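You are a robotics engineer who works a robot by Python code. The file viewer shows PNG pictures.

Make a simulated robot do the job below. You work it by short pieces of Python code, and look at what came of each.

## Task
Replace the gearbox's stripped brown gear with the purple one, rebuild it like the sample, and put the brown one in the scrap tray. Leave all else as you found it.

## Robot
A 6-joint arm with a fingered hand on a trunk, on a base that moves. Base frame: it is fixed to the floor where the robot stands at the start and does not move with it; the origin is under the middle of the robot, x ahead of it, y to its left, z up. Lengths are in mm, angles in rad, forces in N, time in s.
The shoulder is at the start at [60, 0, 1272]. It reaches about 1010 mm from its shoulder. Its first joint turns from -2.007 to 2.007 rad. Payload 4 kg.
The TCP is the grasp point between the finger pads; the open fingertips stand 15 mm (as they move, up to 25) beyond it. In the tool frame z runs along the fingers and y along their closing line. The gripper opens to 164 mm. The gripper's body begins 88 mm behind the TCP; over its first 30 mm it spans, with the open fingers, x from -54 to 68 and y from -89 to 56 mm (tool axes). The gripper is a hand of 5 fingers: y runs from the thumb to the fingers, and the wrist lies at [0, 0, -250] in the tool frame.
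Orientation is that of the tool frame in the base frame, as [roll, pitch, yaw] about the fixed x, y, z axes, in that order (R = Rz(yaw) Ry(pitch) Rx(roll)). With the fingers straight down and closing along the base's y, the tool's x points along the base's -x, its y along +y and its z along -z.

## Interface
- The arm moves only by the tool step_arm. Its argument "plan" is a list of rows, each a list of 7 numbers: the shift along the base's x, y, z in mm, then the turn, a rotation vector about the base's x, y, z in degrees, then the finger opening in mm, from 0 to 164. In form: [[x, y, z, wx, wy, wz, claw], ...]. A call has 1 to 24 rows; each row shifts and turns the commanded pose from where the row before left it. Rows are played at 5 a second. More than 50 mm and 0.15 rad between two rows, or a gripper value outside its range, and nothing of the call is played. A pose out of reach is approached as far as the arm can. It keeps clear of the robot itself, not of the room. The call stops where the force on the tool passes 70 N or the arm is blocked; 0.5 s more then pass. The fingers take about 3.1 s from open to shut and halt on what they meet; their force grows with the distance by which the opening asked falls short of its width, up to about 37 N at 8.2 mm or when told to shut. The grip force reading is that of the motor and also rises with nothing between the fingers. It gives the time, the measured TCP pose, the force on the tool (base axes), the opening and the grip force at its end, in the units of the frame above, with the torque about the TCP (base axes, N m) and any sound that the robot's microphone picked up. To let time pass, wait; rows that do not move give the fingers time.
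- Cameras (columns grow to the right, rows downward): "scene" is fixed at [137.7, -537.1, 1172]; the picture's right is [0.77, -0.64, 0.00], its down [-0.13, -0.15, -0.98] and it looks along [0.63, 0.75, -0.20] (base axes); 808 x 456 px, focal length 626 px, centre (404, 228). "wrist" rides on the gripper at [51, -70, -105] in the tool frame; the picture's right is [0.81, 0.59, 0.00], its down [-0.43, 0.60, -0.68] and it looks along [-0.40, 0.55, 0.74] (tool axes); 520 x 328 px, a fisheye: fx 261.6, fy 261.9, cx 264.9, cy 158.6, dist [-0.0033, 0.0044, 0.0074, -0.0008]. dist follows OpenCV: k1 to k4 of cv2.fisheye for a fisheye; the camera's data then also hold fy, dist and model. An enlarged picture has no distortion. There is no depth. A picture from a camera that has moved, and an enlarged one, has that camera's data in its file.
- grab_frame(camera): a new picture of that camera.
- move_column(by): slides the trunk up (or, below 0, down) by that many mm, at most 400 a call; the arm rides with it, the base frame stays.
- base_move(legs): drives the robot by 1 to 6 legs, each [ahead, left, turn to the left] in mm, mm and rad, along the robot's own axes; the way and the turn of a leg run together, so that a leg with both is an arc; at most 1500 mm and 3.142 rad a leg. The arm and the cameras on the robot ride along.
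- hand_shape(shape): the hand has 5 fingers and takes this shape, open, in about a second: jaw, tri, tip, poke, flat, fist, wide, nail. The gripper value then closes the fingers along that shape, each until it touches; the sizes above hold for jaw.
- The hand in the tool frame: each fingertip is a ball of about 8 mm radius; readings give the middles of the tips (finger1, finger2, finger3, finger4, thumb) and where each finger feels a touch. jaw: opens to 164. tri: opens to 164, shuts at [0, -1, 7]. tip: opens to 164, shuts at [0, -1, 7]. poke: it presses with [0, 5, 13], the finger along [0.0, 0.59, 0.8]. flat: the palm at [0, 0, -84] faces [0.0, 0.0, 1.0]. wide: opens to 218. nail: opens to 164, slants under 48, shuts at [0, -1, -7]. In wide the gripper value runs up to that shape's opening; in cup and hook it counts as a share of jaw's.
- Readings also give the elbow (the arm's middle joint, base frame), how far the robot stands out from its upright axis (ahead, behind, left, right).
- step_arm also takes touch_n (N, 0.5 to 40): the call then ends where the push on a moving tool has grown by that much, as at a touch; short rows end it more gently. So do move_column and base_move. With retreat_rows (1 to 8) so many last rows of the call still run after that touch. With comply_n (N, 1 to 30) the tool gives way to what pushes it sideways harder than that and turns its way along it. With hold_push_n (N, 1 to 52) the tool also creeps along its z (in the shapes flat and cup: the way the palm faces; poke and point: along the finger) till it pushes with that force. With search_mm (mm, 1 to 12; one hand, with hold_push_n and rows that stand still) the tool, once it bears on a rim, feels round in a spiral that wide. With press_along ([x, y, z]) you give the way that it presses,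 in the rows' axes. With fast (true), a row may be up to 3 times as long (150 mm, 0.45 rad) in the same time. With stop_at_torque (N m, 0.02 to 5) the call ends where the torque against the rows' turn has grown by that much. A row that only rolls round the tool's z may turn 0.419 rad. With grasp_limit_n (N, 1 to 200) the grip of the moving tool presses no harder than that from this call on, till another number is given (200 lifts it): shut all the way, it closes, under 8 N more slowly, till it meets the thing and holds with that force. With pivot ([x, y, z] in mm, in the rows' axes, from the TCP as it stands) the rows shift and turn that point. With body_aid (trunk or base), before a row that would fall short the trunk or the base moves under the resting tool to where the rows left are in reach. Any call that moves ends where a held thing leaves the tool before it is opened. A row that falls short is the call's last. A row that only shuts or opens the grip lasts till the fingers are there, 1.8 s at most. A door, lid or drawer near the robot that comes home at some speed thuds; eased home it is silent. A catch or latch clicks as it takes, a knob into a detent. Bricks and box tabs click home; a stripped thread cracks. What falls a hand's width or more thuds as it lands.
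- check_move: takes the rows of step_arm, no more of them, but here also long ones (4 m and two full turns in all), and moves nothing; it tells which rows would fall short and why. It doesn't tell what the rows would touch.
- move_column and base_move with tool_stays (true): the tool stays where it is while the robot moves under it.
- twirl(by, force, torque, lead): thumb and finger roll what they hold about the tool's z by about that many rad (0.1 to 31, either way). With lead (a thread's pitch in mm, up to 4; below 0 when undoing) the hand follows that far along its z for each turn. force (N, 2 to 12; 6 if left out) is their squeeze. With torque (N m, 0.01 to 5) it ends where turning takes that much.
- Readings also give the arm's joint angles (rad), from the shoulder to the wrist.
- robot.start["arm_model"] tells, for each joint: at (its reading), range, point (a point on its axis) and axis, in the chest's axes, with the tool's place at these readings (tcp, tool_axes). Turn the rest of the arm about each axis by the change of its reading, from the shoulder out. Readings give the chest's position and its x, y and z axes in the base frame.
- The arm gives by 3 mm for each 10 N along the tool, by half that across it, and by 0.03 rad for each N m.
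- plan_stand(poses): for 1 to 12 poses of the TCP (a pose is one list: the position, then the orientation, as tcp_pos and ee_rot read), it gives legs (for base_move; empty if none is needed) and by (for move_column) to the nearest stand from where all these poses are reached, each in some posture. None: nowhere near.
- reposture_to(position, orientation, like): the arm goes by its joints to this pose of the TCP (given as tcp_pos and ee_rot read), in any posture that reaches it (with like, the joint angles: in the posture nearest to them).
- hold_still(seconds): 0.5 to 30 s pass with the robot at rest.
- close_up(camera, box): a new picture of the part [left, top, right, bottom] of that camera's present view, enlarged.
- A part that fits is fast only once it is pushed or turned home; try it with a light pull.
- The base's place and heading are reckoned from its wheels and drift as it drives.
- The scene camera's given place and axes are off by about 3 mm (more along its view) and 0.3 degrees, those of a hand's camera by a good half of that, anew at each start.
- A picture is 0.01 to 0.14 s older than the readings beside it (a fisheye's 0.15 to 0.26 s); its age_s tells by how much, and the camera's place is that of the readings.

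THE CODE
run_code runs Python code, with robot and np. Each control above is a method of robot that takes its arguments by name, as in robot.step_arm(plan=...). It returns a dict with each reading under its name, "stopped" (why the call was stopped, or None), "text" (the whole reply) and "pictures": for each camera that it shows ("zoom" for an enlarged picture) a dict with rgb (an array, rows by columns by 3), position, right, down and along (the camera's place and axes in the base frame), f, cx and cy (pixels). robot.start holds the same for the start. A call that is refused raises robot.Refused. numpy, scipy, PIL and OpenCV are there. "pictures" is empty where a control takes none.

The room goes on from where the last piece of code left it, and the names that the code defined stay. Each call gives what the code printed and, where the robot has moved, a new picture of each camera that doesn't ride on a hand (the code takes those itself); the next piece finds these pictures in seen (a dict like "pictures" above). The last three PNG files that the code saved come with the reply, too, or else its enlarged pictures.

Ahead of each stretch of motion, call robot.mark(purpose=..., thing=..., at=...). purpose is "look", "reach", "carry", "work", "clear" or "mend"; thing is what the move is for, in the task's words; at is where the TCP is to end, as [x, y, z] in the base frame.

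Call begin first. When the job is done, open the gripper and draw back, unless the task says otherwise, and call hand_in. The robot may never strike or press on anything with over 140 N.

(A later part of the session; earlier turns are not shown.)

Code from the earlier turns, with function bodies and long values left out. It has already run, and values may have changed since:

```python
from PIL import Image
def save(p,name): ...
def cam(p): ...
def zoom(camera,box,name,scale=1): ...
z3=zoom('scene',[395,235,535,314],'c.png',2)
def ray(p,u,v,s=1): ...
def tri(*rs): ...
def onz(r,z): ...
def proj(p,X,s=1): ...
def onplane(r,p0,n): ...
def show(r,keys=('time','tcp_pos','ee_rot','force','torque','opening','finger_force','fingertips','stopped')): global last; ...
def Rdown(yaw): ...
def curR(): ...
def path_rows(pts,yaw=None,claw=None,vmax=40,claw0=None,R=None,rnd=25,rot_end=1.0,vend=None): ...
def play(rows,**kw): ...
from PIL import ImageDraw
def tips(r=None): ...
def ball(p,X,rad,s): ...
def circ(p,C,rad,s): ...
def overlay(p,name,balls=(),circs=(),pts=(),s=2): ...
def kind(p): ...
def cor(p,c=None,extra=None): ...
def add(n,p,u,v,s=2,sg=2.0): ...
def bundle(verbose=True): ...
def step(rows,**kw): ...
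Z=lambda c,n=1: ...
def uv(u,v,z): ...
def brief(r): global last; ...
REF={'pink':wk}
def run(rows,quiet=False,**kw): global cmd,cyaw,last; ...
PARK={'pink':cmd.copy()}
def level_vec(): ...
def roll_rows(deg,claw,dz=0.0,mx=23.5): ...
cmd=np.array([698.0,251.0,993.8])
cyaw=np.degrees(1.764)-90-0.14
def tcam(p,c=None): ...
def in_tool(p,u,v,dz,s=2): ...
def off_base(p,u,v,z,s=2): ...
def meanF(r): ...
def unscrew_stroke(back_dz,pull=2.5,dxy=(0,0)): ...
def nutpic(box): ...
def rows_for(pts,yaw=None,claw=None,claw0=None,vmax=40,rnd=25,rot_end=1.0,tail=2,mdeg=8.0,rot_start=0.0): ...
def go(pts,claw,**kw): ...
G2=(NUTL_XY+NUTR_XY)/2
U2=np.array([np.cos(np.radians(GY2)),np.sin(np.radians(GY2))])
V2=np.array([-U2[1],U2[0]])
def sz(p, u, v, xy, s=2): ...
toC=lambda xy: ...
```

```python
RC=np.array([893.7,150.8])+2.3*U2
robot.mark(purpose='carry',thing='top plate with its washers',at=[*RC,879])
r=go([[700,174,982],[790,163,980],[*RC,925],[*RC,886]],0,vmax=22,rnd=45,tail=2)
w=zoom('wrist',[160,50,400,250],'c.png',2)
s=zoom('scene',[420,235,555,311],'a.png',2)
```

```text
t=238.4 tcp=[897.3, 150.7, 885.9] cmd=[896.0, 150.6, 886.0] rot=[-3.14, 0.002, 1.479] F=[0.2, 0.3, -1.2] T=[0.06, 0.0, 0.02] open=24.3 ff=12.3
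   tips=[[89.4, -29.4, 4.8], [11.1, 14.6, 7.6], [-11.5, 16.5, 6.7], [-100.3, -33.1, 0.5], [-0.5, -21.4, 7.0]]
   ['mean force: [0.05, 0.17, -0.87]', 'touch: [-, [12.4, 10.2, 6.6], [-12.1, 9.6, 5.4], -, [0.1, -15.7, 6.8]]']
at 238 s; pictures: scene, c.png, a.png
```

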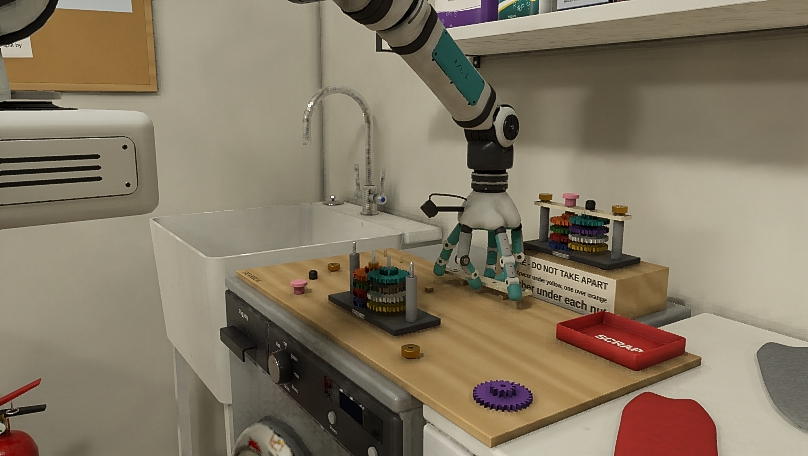

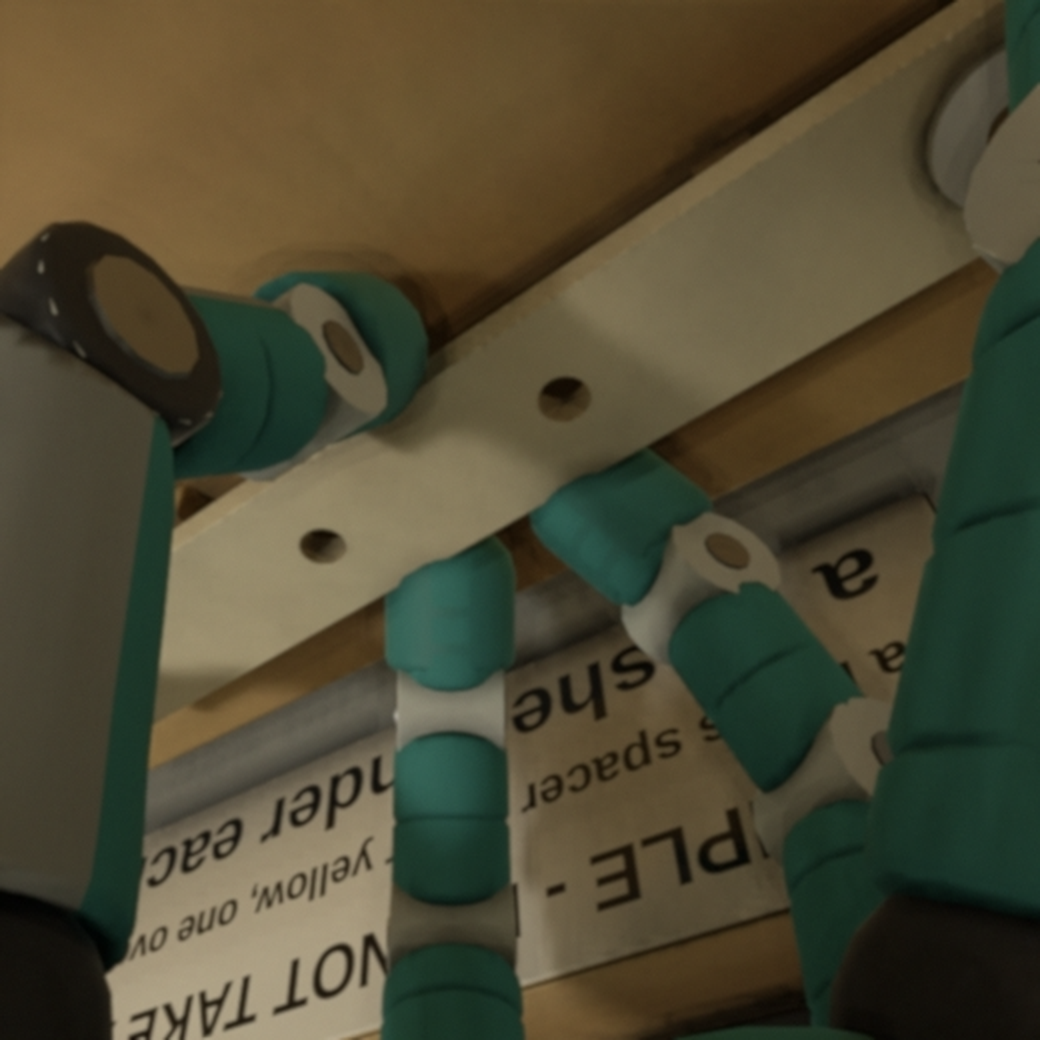

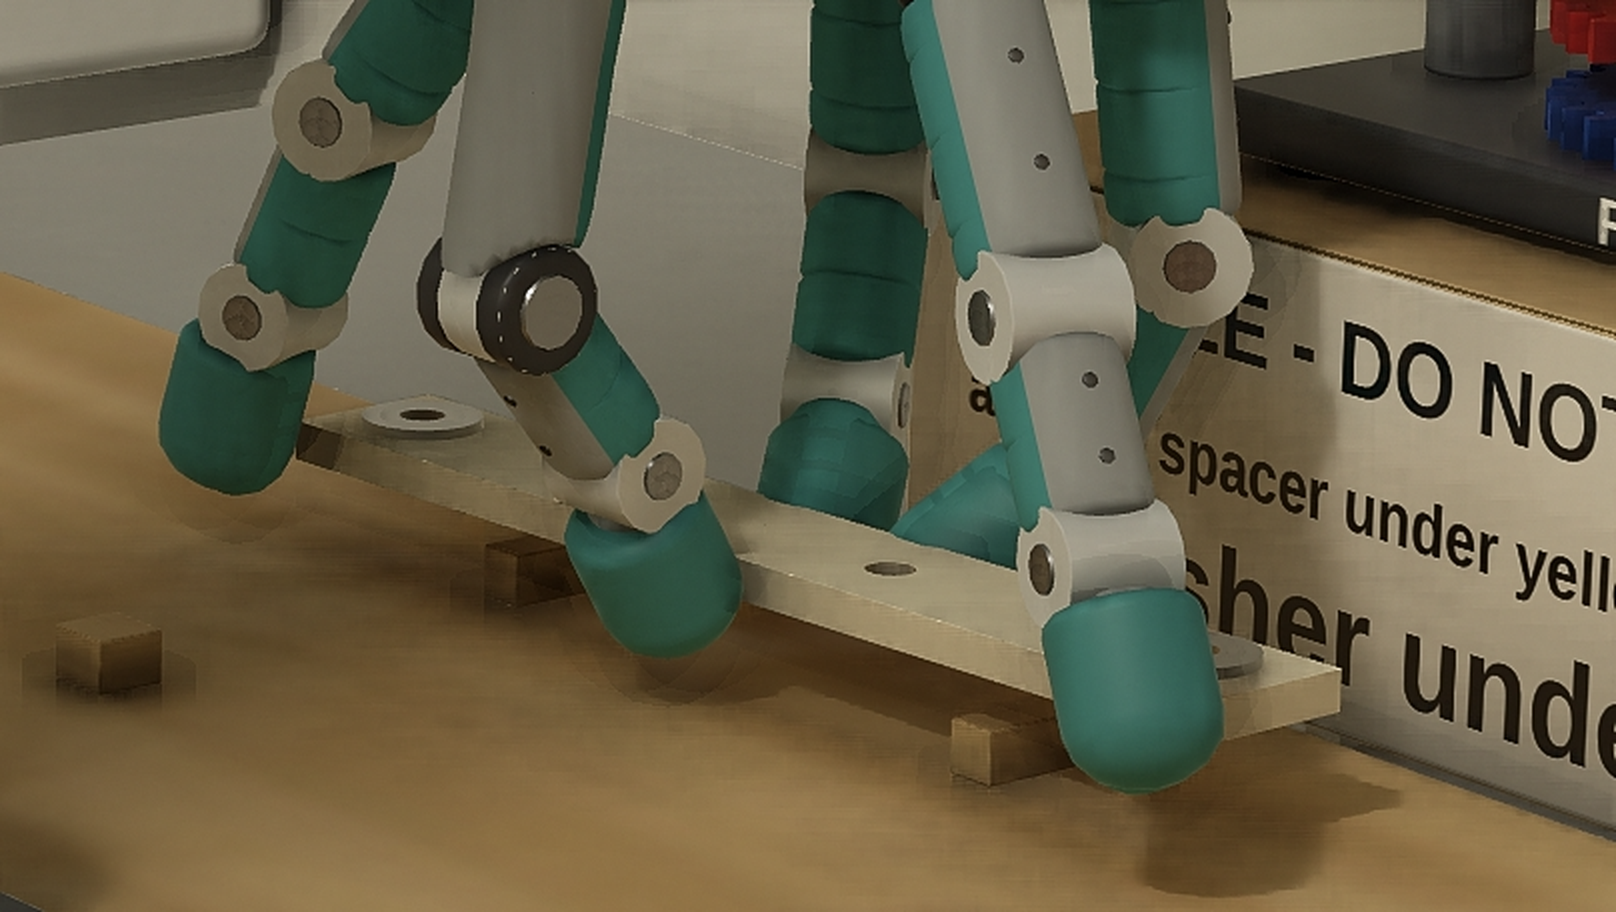

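```python
r=run([[0,0,-1.2,0,0,0,0]]*9,touch_n=2.5)
s=zoom('scene',[420,235,555,311],'a.png',2)
```

```text
t=240.5 tcp=[896.2, 150.1, 877.6] cmd=[896.0, 150.6, 877.6] rot=[-3.14, 0.0, 1.479] F=[-0.4, 0.6, 0.3] T=[0.0, -0.02, 0.03] open=24.3 ff=11.7
   tips=[[89.4, -29.4, 4.8], [11.1, 14.6, 7.6], [-11.5, 16.5, 6.7], [-100.3, -33.1, 0.5], [0.0, -20.5, 5.4]]
   ['touch: [-, [11.6, 10.4, 7.3], [-11.9, 10.1, 6.0], -, [-0.4, -16.0, 6.3]]', "stopped in row 8: the force on the tool changed by as much as was asked; the commanded pose now lies on the row's line, as far along as the tool got"]
at 240 s; pictures: scene, a.png
```

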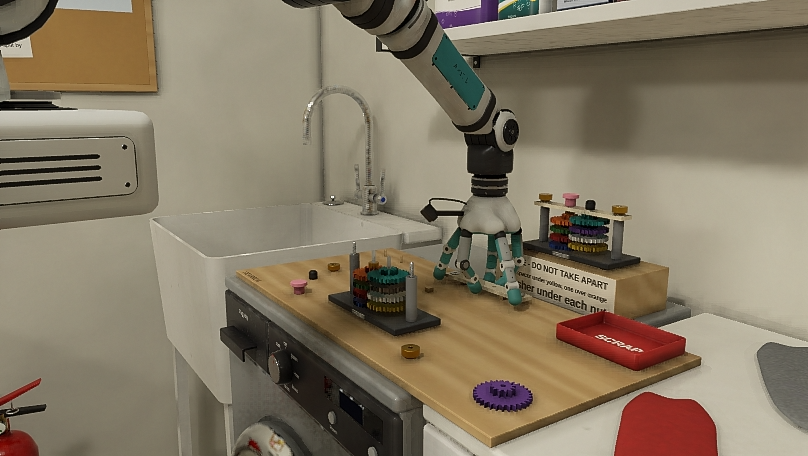

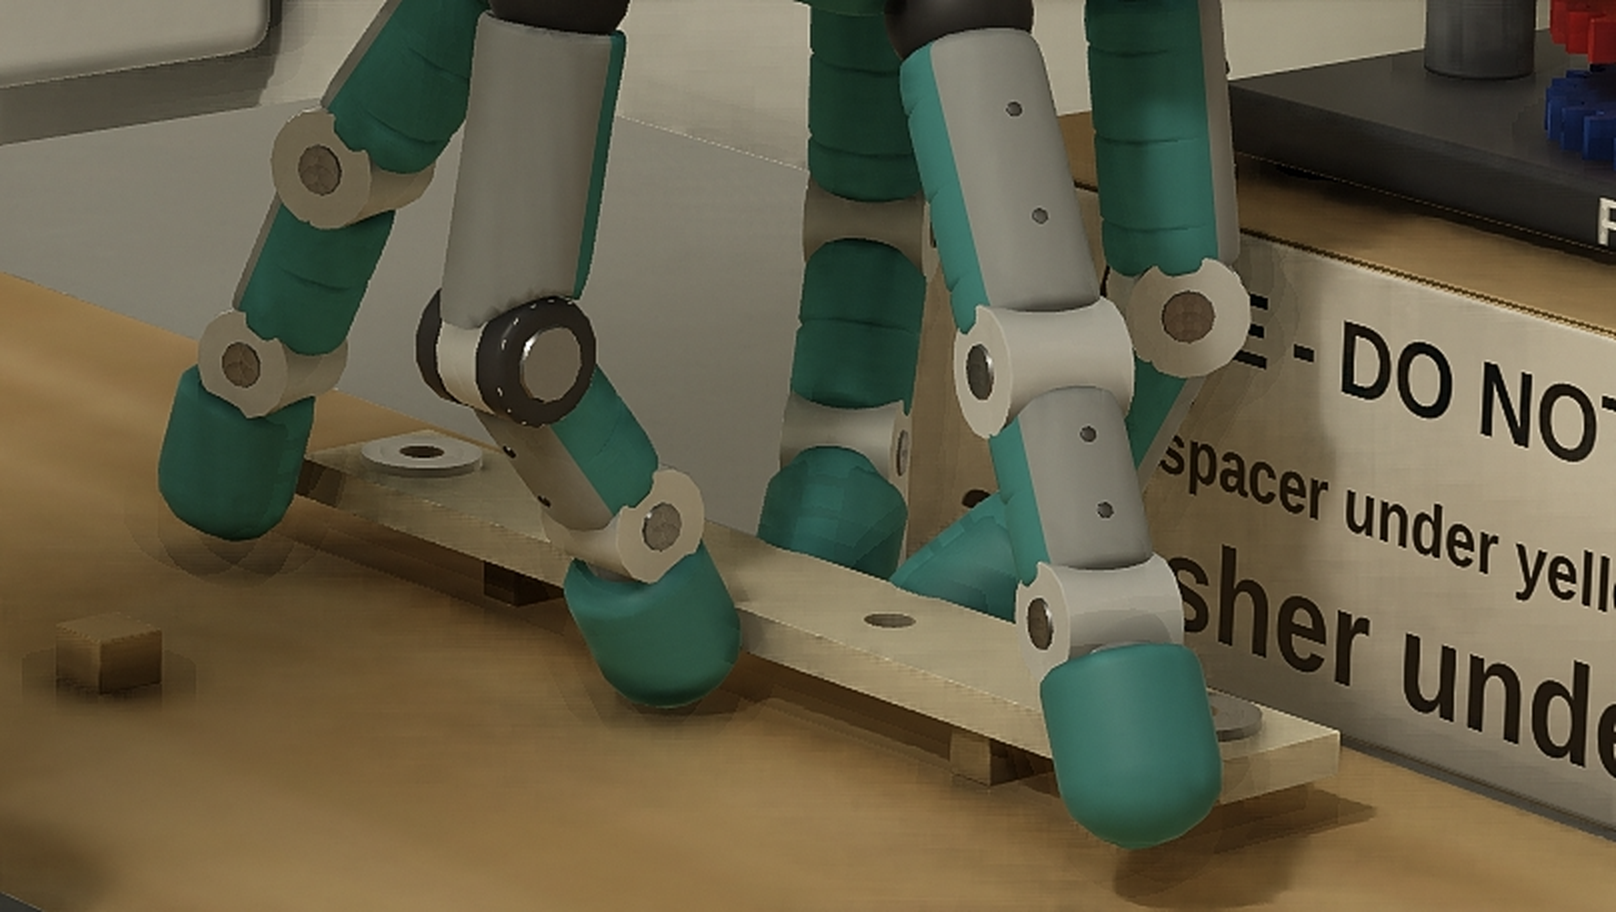

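```python
PARK['plate']=cmd.copy()
robot.mark(purpose='clear',thing='top plate',at=(cmd+[0,0,35]).tolist())
r=run([[0,0,0.3,0,0,0,50]]+Z(50,1))
A2=G2+21*V2;B2=G2-21*V2
robot.mark(purpose='reach',thing='teal gear',at=[*B2,945])
r=go([cmd+[0,0,45],[790,152,985],[*B2,988],[*B2,972]],42,claw0=50,rnd=25,tail=3,vmax=35)
wT=zoom('wrist',[170,10,370,210],'c.png',2)
sPl=zoom('scene',[420,255,555,331],'a.png',2)
```

```text
t=242.1 tcp=[896.9, 152.1, 878.3] cmd=[896.0, 150.6, 877.9] rot=[-3.14, 0.002, 1.479] F=[0.8, 0.2, 0.3] T=[0.02, 0.02, 0.0] open=50.0 ff=0.0
   tips=[[112.1, -35.7, -9.9], [20.2, 27.4, 5.1], [-18.8, 25.6, 7.1], [-112.1, -35.7, -10.1], [-0.5, -32.9, 7.3]]
   []
t=245.0 tcp=[689.0, 154.6, 974.3] cmd=[689.9, 153.2, 972.0] rot=[-3.14, 0.002, 1.479] F=[-0.6, 0.4, -0.9] T=[-0.05, -0.02, 0.02] open=42.6 ff=0.0
   tips=[[110.0, -36.8, -8.6], [16.8, 23.8, 8.0], [-16.6, 22.8, 6.8], [-113.1, -37.5, -10.4], [0.1, -29.1, 6.5]]
   ['mean force: [-0.01, -0.16, -0.02]']
at 245 s; pictures: scene, c.png, a.png
```

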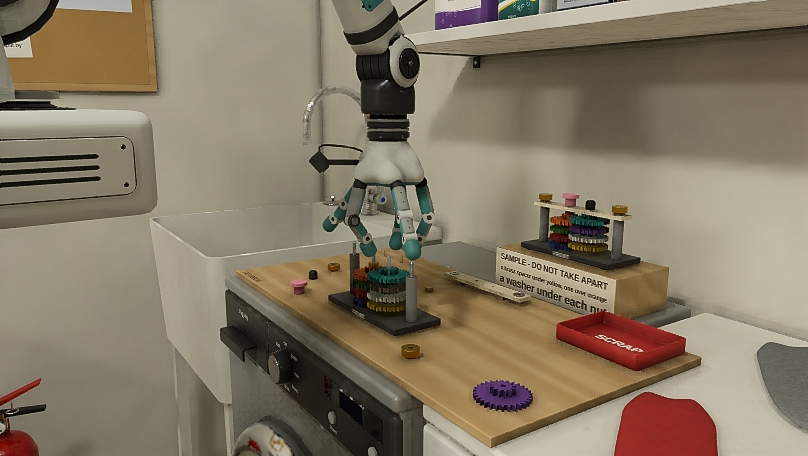

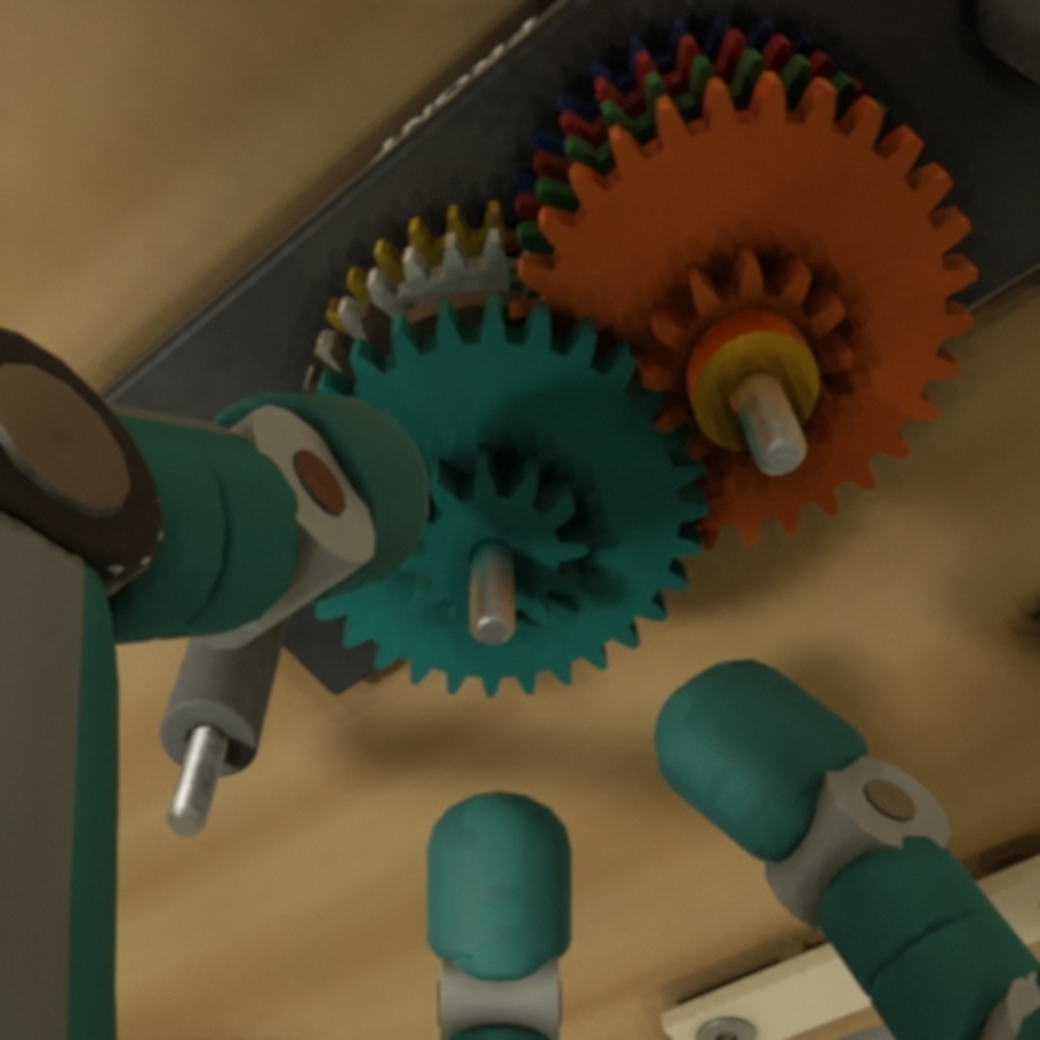

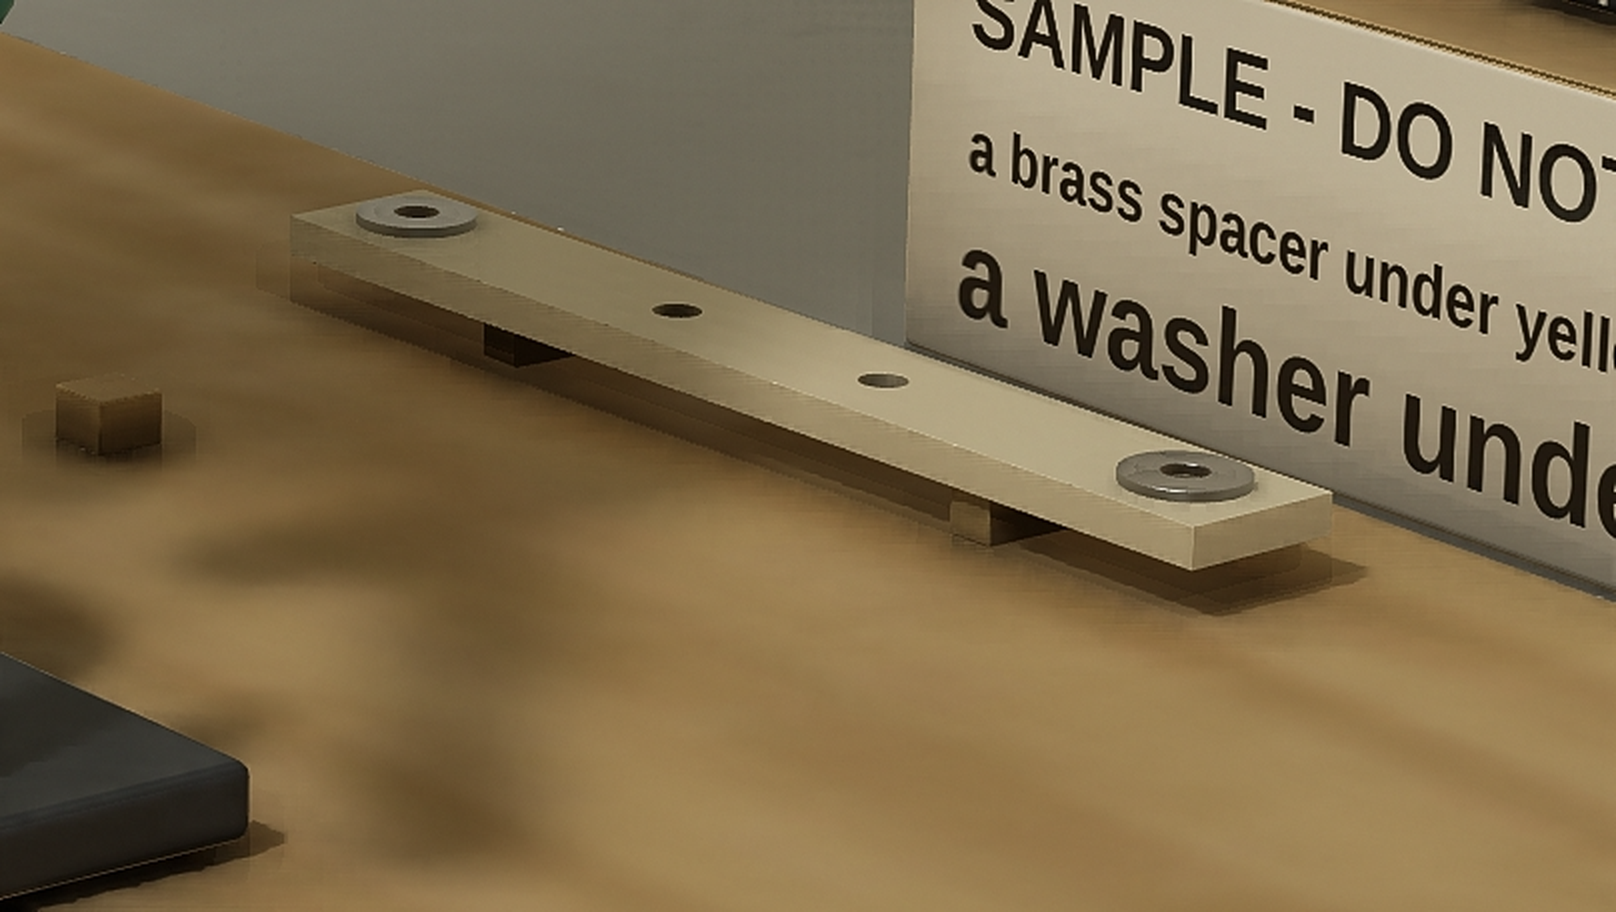

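```python
import cv2
def topview(p,dz,cx=0,cy=0,half=40,k=10,grid=True,rings=(14,32)):
    """plane at tool z=dz; picture: up = tool +y (away from thumb), left = tool +x"""
    q=tcam(p); n=int(2*half*k); jj,ii=np.meshgrid(np.arange(n),np.arange(n))
    X=np.stack([cx-(jj+.5-n/2)/k,cy-(ii+.5-n/2)/k,np.full(jj.shape,float(dz))],-1)-q['position']
    a=X@q['along']; mu=(q['cx']+q['f']*(X@q['right'])/a-0.5).astype('f4'); mv=(q['cy']+q['f']*(X@q['down'])/a-0.5).astype('f4')
    img=cv2.remap(p['rgb'],mu,mv,cv2.INTER_CUBIC)
    img=(255*(img/255.)**0.7).astype('u1')
    im=Image.fromarray(img); d=ImageDraw.Draw(im); c=n/2
    if grid:
        d.line([(c,0),(c,n)],fill=(255,255,0)); d.line([(0,c),(n,c)],fill=(255,255,0))
        for r_ in rings: d.ellipse([c-r_*k,c-r_*k,c+r_*k,c+r_*k],outline=(255,255,0))
    return im
for dz in (18,19,20):
    T=np.array([in_tool(wT,783,459,dz),in_tool(wT,490,631,dz),in_tool(wT,186,822,dz-3)])
    print(dz,T[:,:2].round(2).tolist())
T=in_tool(wT,490,631,19); TA=in_tool(wT,783,459,19)
im=Image.new('RGB',(1600,800)); im.paste(topview(wT,19+25.9,T[0],T[1]),(800,0)); im.paste(topview(wT,19+32.9,TA[0],TA[1]),(0,0)); im.save('a.png')
im=Image.new('RGB',(1600,800)); im.paste(topview(wT,19+17.9,T[0],T[1],half=20,k=20),(800,0)); im.paste(topview(wT,19+24.9,TA[0],TA[1],half=20,k=20),(0,0)); im.save('b.png')
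```

```text
18 [[40.41, -0.49], [-1.43, -1.0], [-56.59, -1.54]]
19 [[40.34, 0.08], [-1.84, -0.44], [-57.47, -0.97]]
20 [[40.27, 0.64], [-2.25, 0.12], [-58.34, -0.4]]
at 245 s; pictures: a.png, b.png
```

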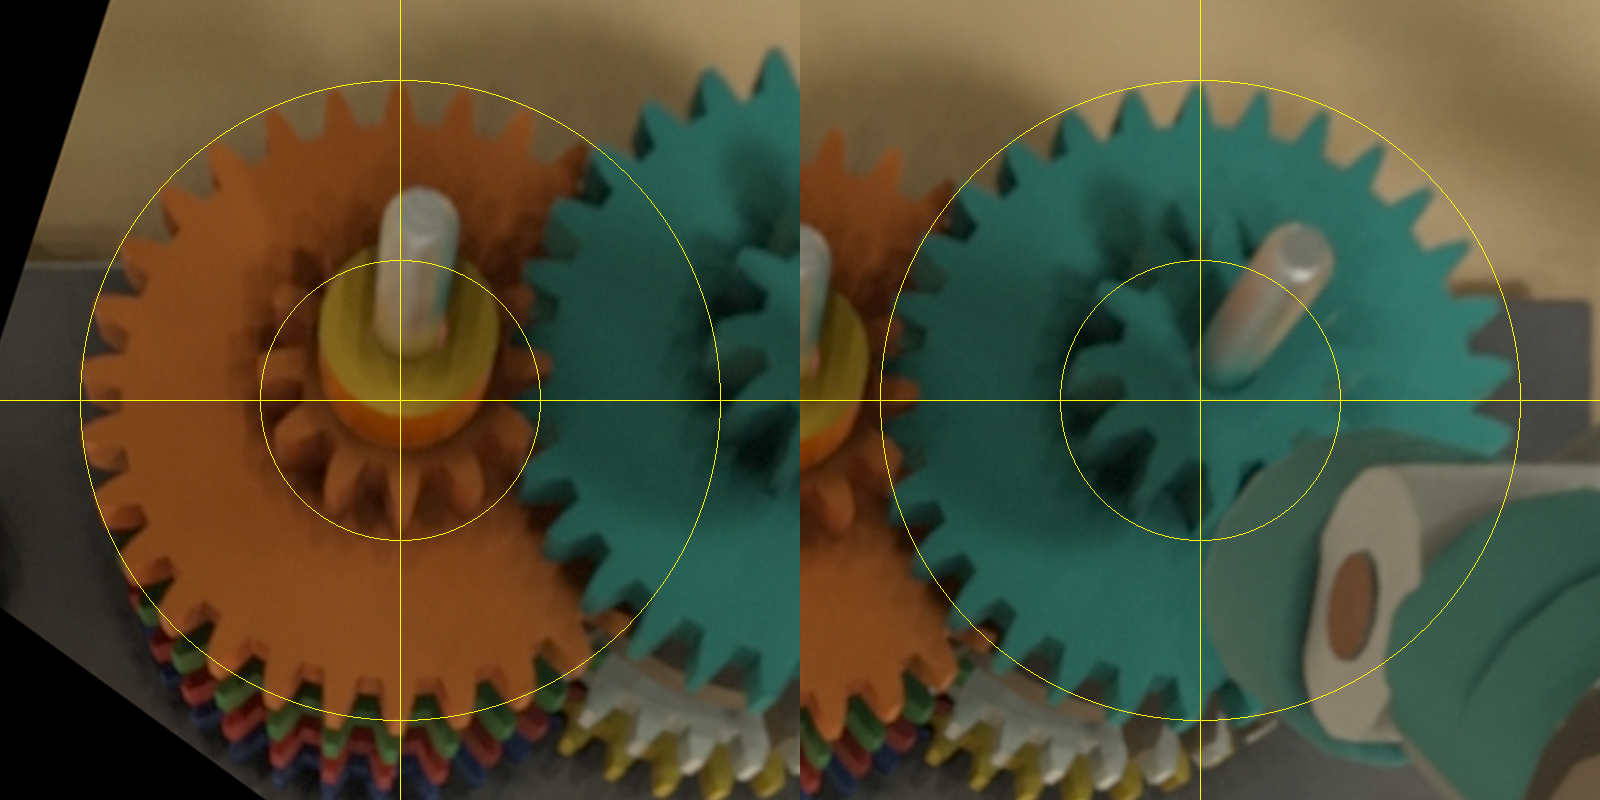

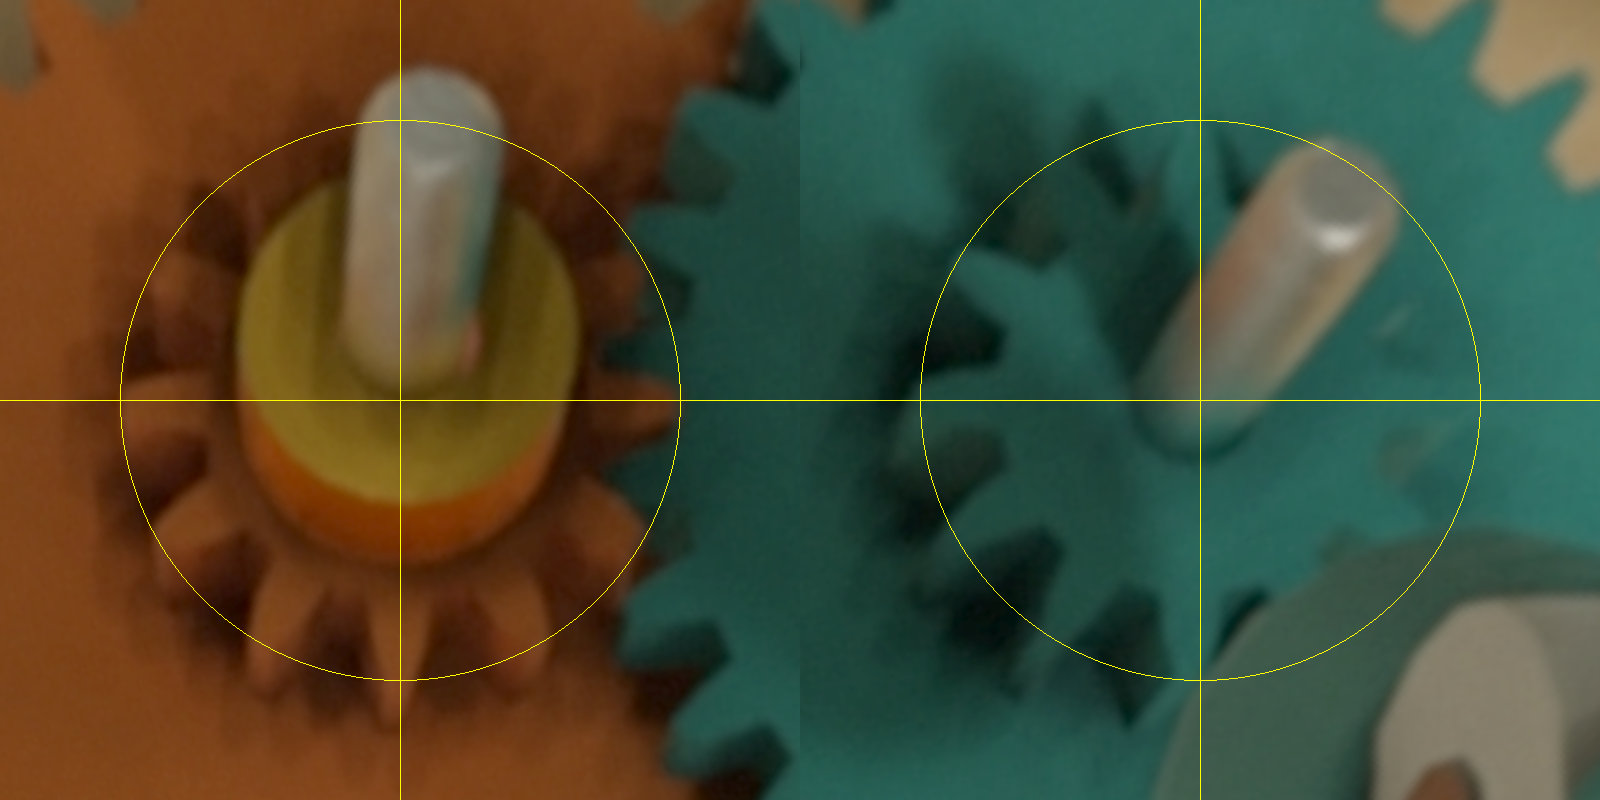

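```python
YAW0=cyaw
d=(Rdown(cyaw)@np.array([-1.7,-0.5,0]))[:2]; print(d,YAW0)
BXY=cmd[:2]+d
r=go([np.r_[BXY,962],np.r_[BXY,948]],42,yaw=YAW0+15,vmax=8,rot_end=0.7,tail=0)
r=run([[0,0,-1,0,0,0,42]]*3+Z(42,2),touch_n=2.5)
w=zoom('wrist',[170,40,370,240],'c.png',2)
s=zoom('scene',[322,225,447,295],'a.png',2)
```

```text
[-0.6598396  -1.64457037] -5.472255305886279
t=246.4 tcp=[688.5, 153.3, 949.2] cmd=[689.2, 151.6, 948.0] rot=[-3.138, 0.001, 1.741] F=[-0.3, 0.1, 0.5] T=[0.01, 0.02, -0.01] open=42.6 ff=0.1
   tips=[[110.0, -36.8, -8.6], [16.8, 23.8, 8.0], [-16.6, 22.8, 6.8], [-113.1, -37.5, -10.4], [0.1, -29.1, 6.5]]
   []
t=247.5 tcp=[690.3, 151.5, 945.2] cmd=[689.2, 151.6, 945.0] rot=[-3.138, 0.001, 1.741] F=[0.3, 0.1, -0.2] T=[-0.03, 0.02, 0.0] open=42.6 ff=0.1
   tips=[[110.0, -36.8, -8.6], [16.8, 23.8, 8.0], [-16.6, 22.8, 6.8], [-113.1, -37.5, -10.4], [0.1, -29.1, 6.5]]
   ['mean force: [0.18, -0.27, 0.67]']
at 248 s; pictures: scene, c.png, a.png
```

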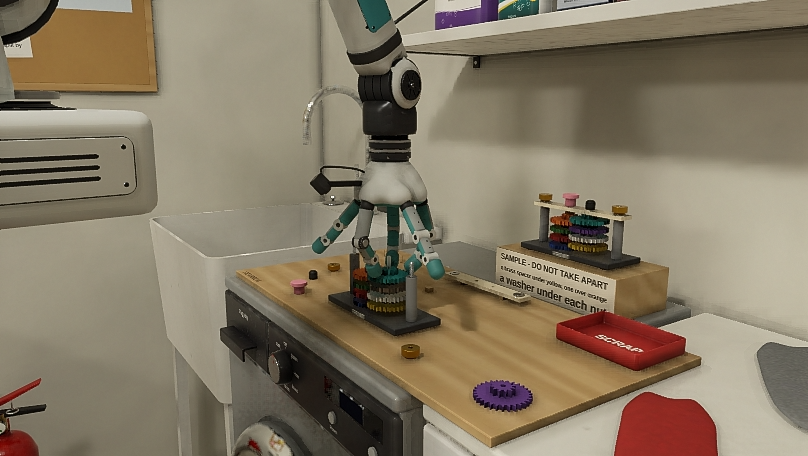

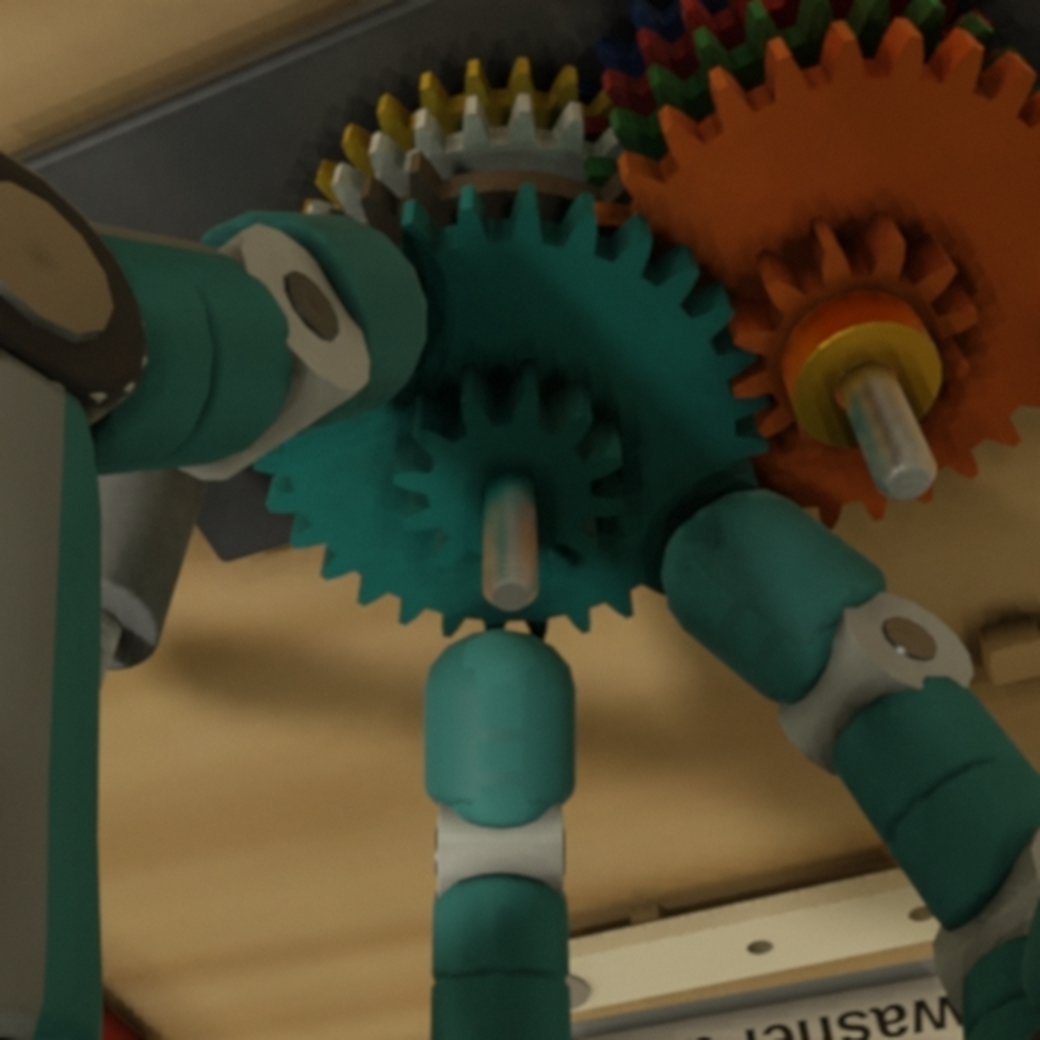

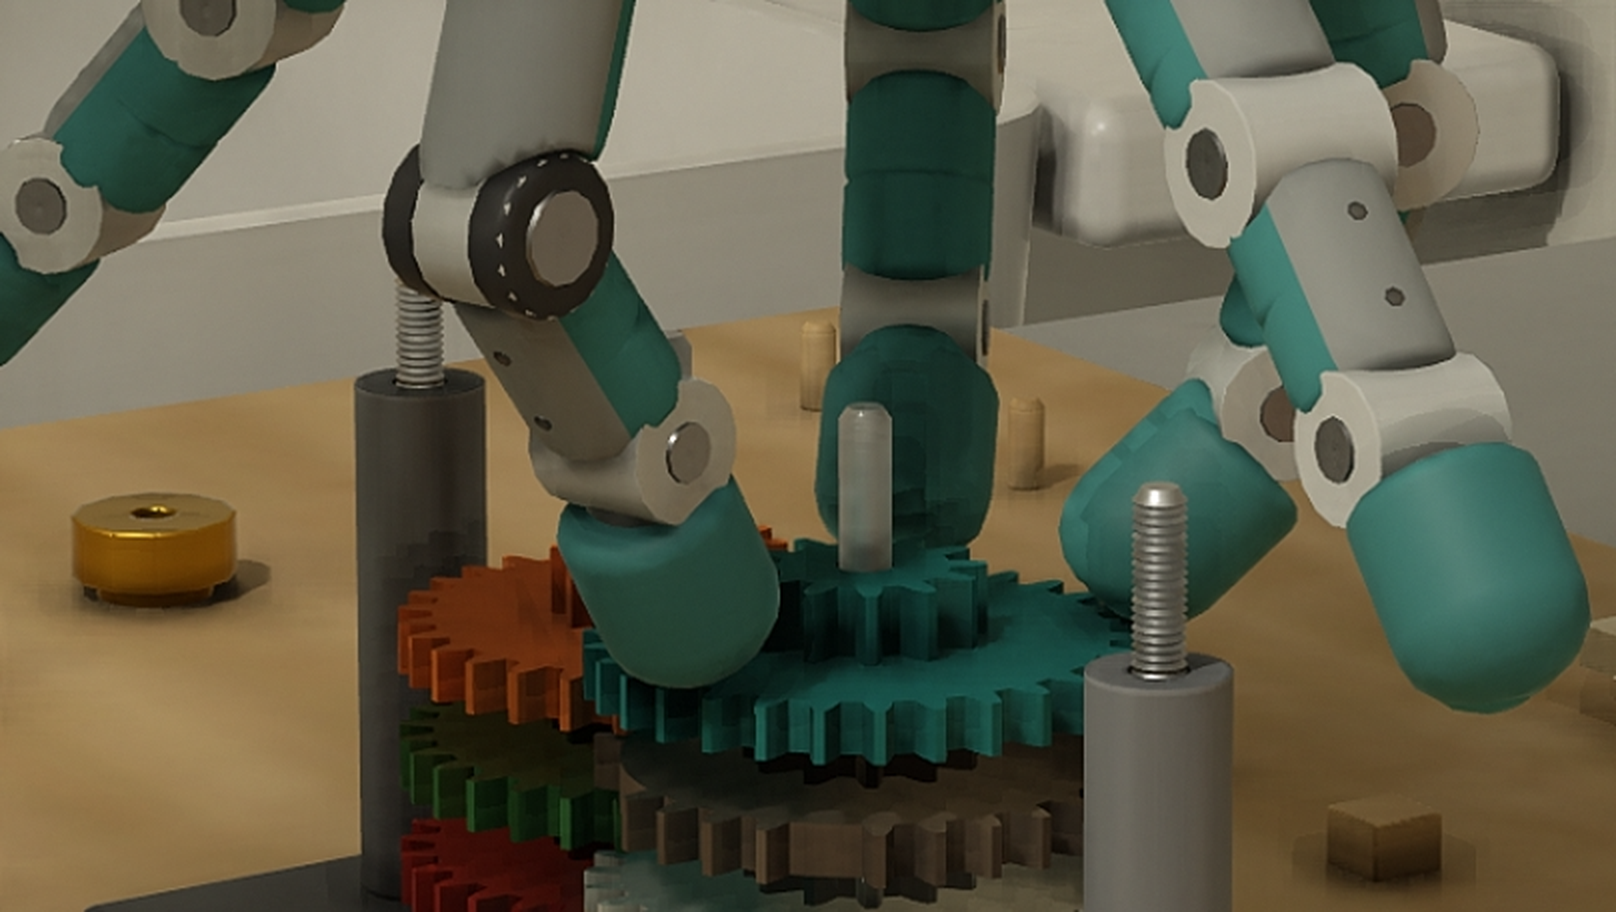

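```python
def pins(p,pa,pb,dist=42.0,dh=0.0):
    from scipy.optimize import brentq
    f=lambda dz:np.linalg.norm((in_tool(p,*pa,dz)-in_tool(p,*pb,dz+dh))[:2])-dist
    dz=brentq(f,-40,120); return dz,in_tool(p,*pa,dz)[:2],in_tool(p,*pb,dz+dh)[:2]
print(pins(w,(910,481),(511,597)))
for dz in(-9,-8,-7): print(dz,in_tool(w,511,597,dz).round(2),in_tool(w,511,488,dz+18).round(2))
T=in_tool(w,511,597,-8.2); d=(Rdown(cyaw)@T)[:2]; print(d)
r=run([[*(0.7*d),-0.4,0,0,0,0]]+Z(0,2),grasp_limit_n=10)
r=run(Z(0,3))
REF['teal_on']=zoom('wrist',[170,40,370,240],'c.png',2)
s=zoom('scene',[322,225,447,295],'a.png',2)
```

```text
(-9.38419020637939, array([41.7818135 ,  9.85153433]), array([ 1.17371325, -0.87144071]))
-9 [ 0.98 -0.59 -9.  ] [ 1.95 -1.54  9.  ]
-8 [ 0.49  0.13 -8.  ] [ 1.54 -0.93 10.  ]
-7 [-0.01  0.85 -7.  ] [ 1.13 -0.33 11.  ]
[-0.1135452  0.5771818]
t=249.4 tcp=[690.2, 152.2, 946.6] cmd=[689.1, 152.0, 944.6] rot=[-3.138, 0.001, 1.741] F=[-0.6, 1.3, 4.8] T=[0.02, 0.0, 0.04] open=13.7 ff=5.2
   tips=[[102.7, -33.8, -2.4], [8.5, 12.9, 7.4], [-7.9, 12.2, 6.0], [-104.3, -33.6, -3.0], [-0.7, -15.6, 7.6]]
   ['mean force: [0.23, 0.9, 2.98]', 'touch: [-, [4.7, 8.6, 9.9], [-5.6, 7.5, 9.8], -, [0.1, -11.6, 10.4]]']
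t=250.2 tcp=[690.5, 152.3, 946.6] cmd=[689.1, 152.0, 944.6] rot=[-3.138, 0.001, 1.741] F=[-0.7, 1.0, 3.6] T=[-0.04, -0.01, 0.01] open=14.4 ff=4.5
   tips=[[104.9, -34.6, -3.7], [9.8, 12.4, 7.7], [-8.9, 11.7, 5.9], [-101.3, -32.2, -1.3], [-0.7, -15.6, 7.6]]
   ['mean force: [0.13, 0.65, 3.94]', 'touch: [-, [5.1, 8.9, 9.9], [-6.6, 8.4, 11.0], -, [-0.1, -10.7, 9.7]]']
at 250 s; pictures: scene, c.png, a.png
```

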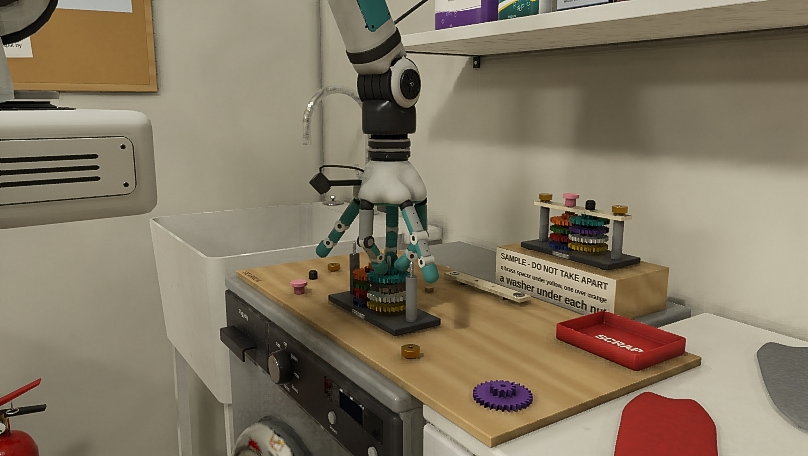

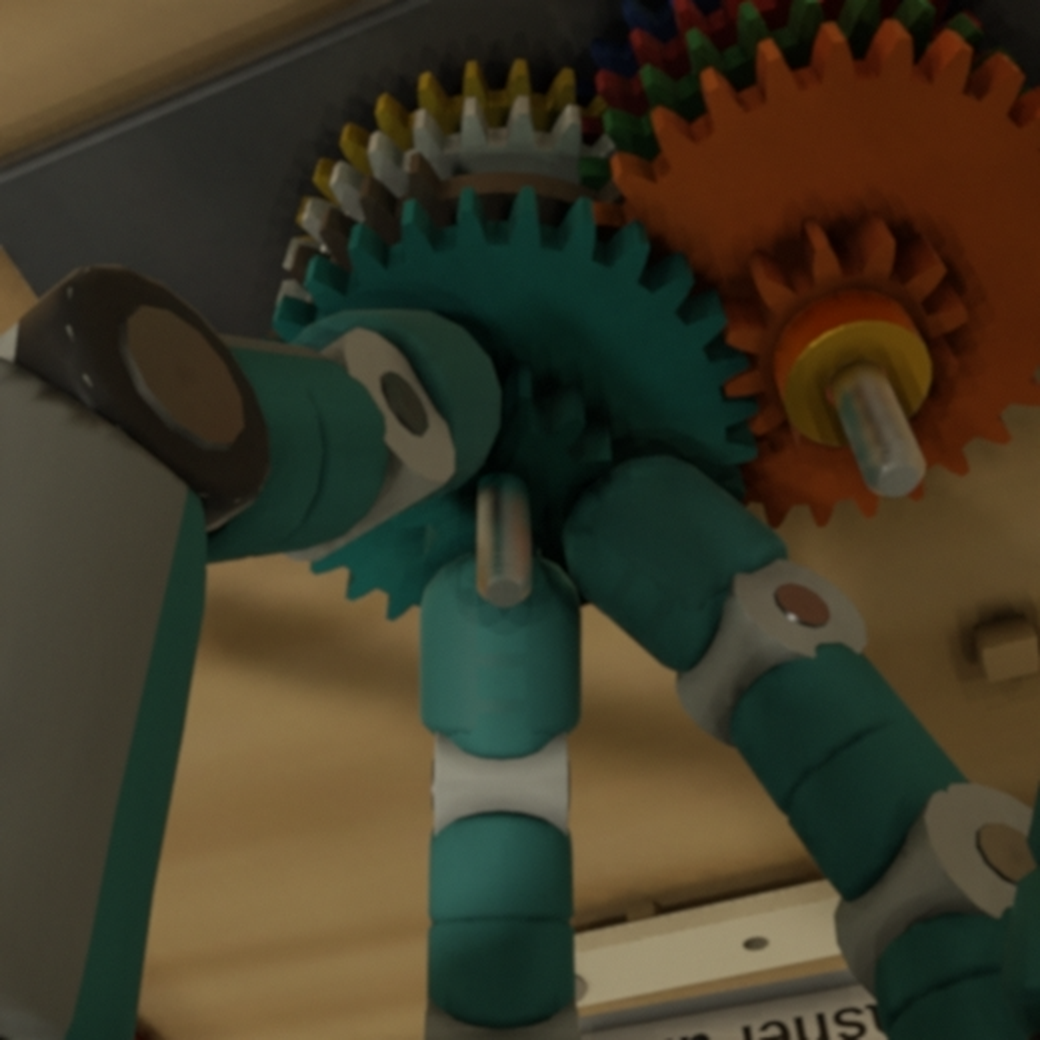

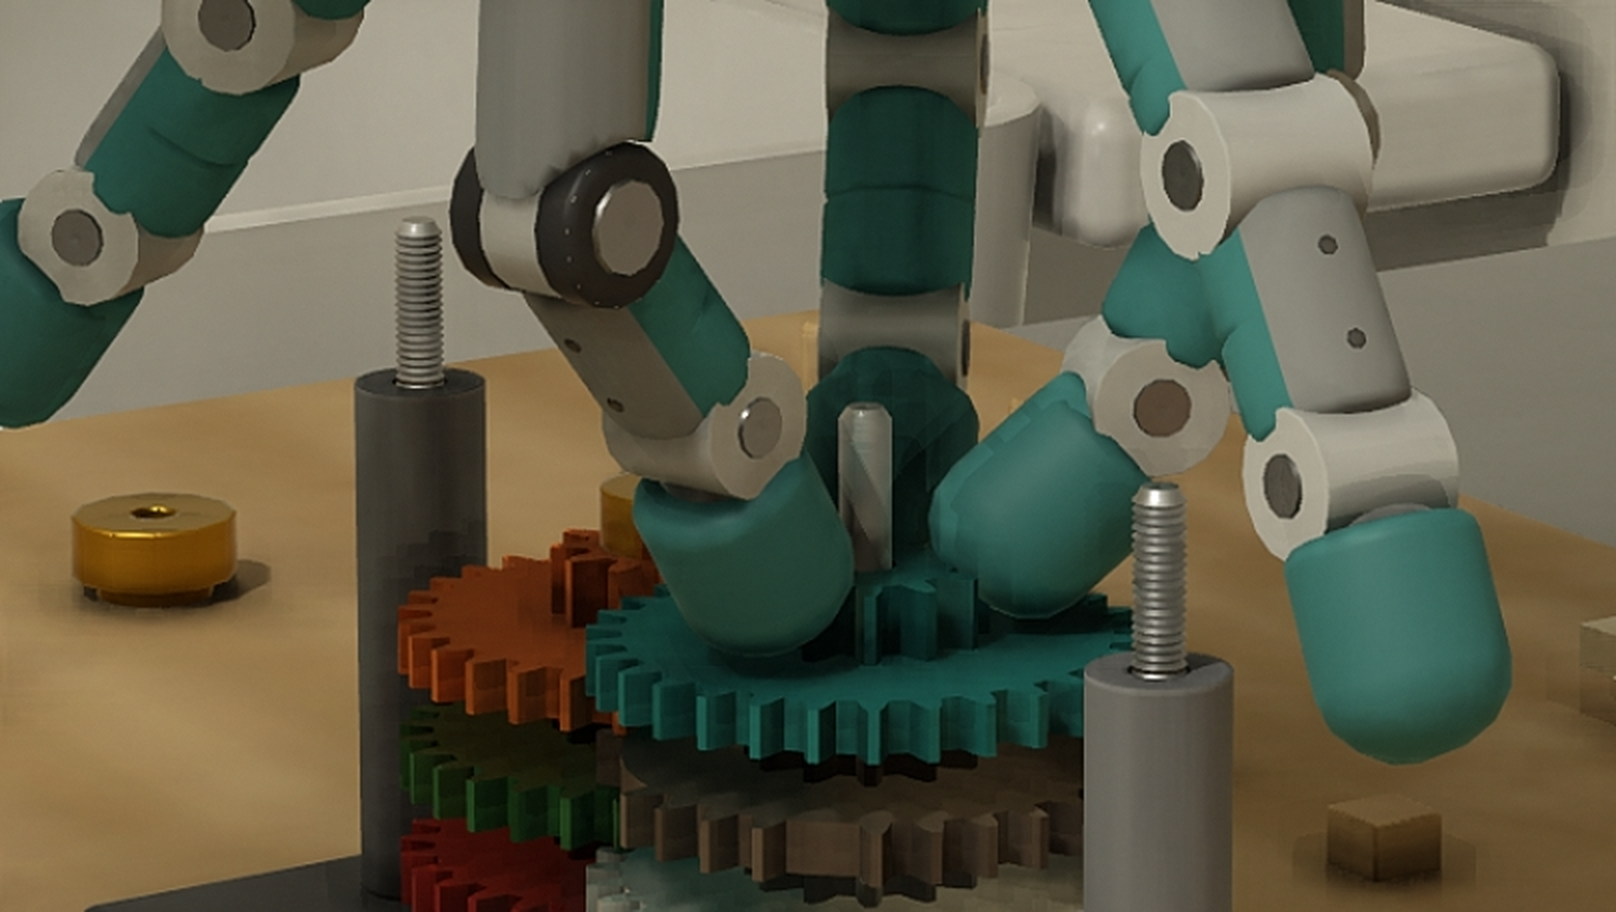

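```python
robot.mark(purpose='carry',thing='teal gear',at=uv(90,-140,885).tolist())
r=run([[0,0,2,0,0,0,0]]*5+Z(0,5),touch_n=5)
w=zoom('wrist',[170,40,370,240],'c.png',2)
s=zoom('scene',[322,225,447,295],'a.png',2)
```

```text
t=251.7 tcp=[688.2, 152.9, 953.4] cmd=[689.1, 152.0, 953.4] rot=[-3.138, 0.001, 1.741] F=[-1.6, 0.3, 1.7] T=[0.01, -0.01, 0.0] open=12.2 ff=9.6
   tips=[[99.3, -32.4, 0.1], [4.7, 6.6, 5.1], [-6.2, 6.7, 2.9], [-96.1, -30.5, 2.1], [0.0, -8.5, 3.9]]
   ['touch: [-, [2.2, 2.1, 4.9], [-1.4, 1.5, 3.5], -, [0.1, -3.4, 4.4]]', 'stopped in row 6: the held thing left the tool; the commanded pose is now the measured one']
at 252 s; pictures: scene, c.png, a.png
```

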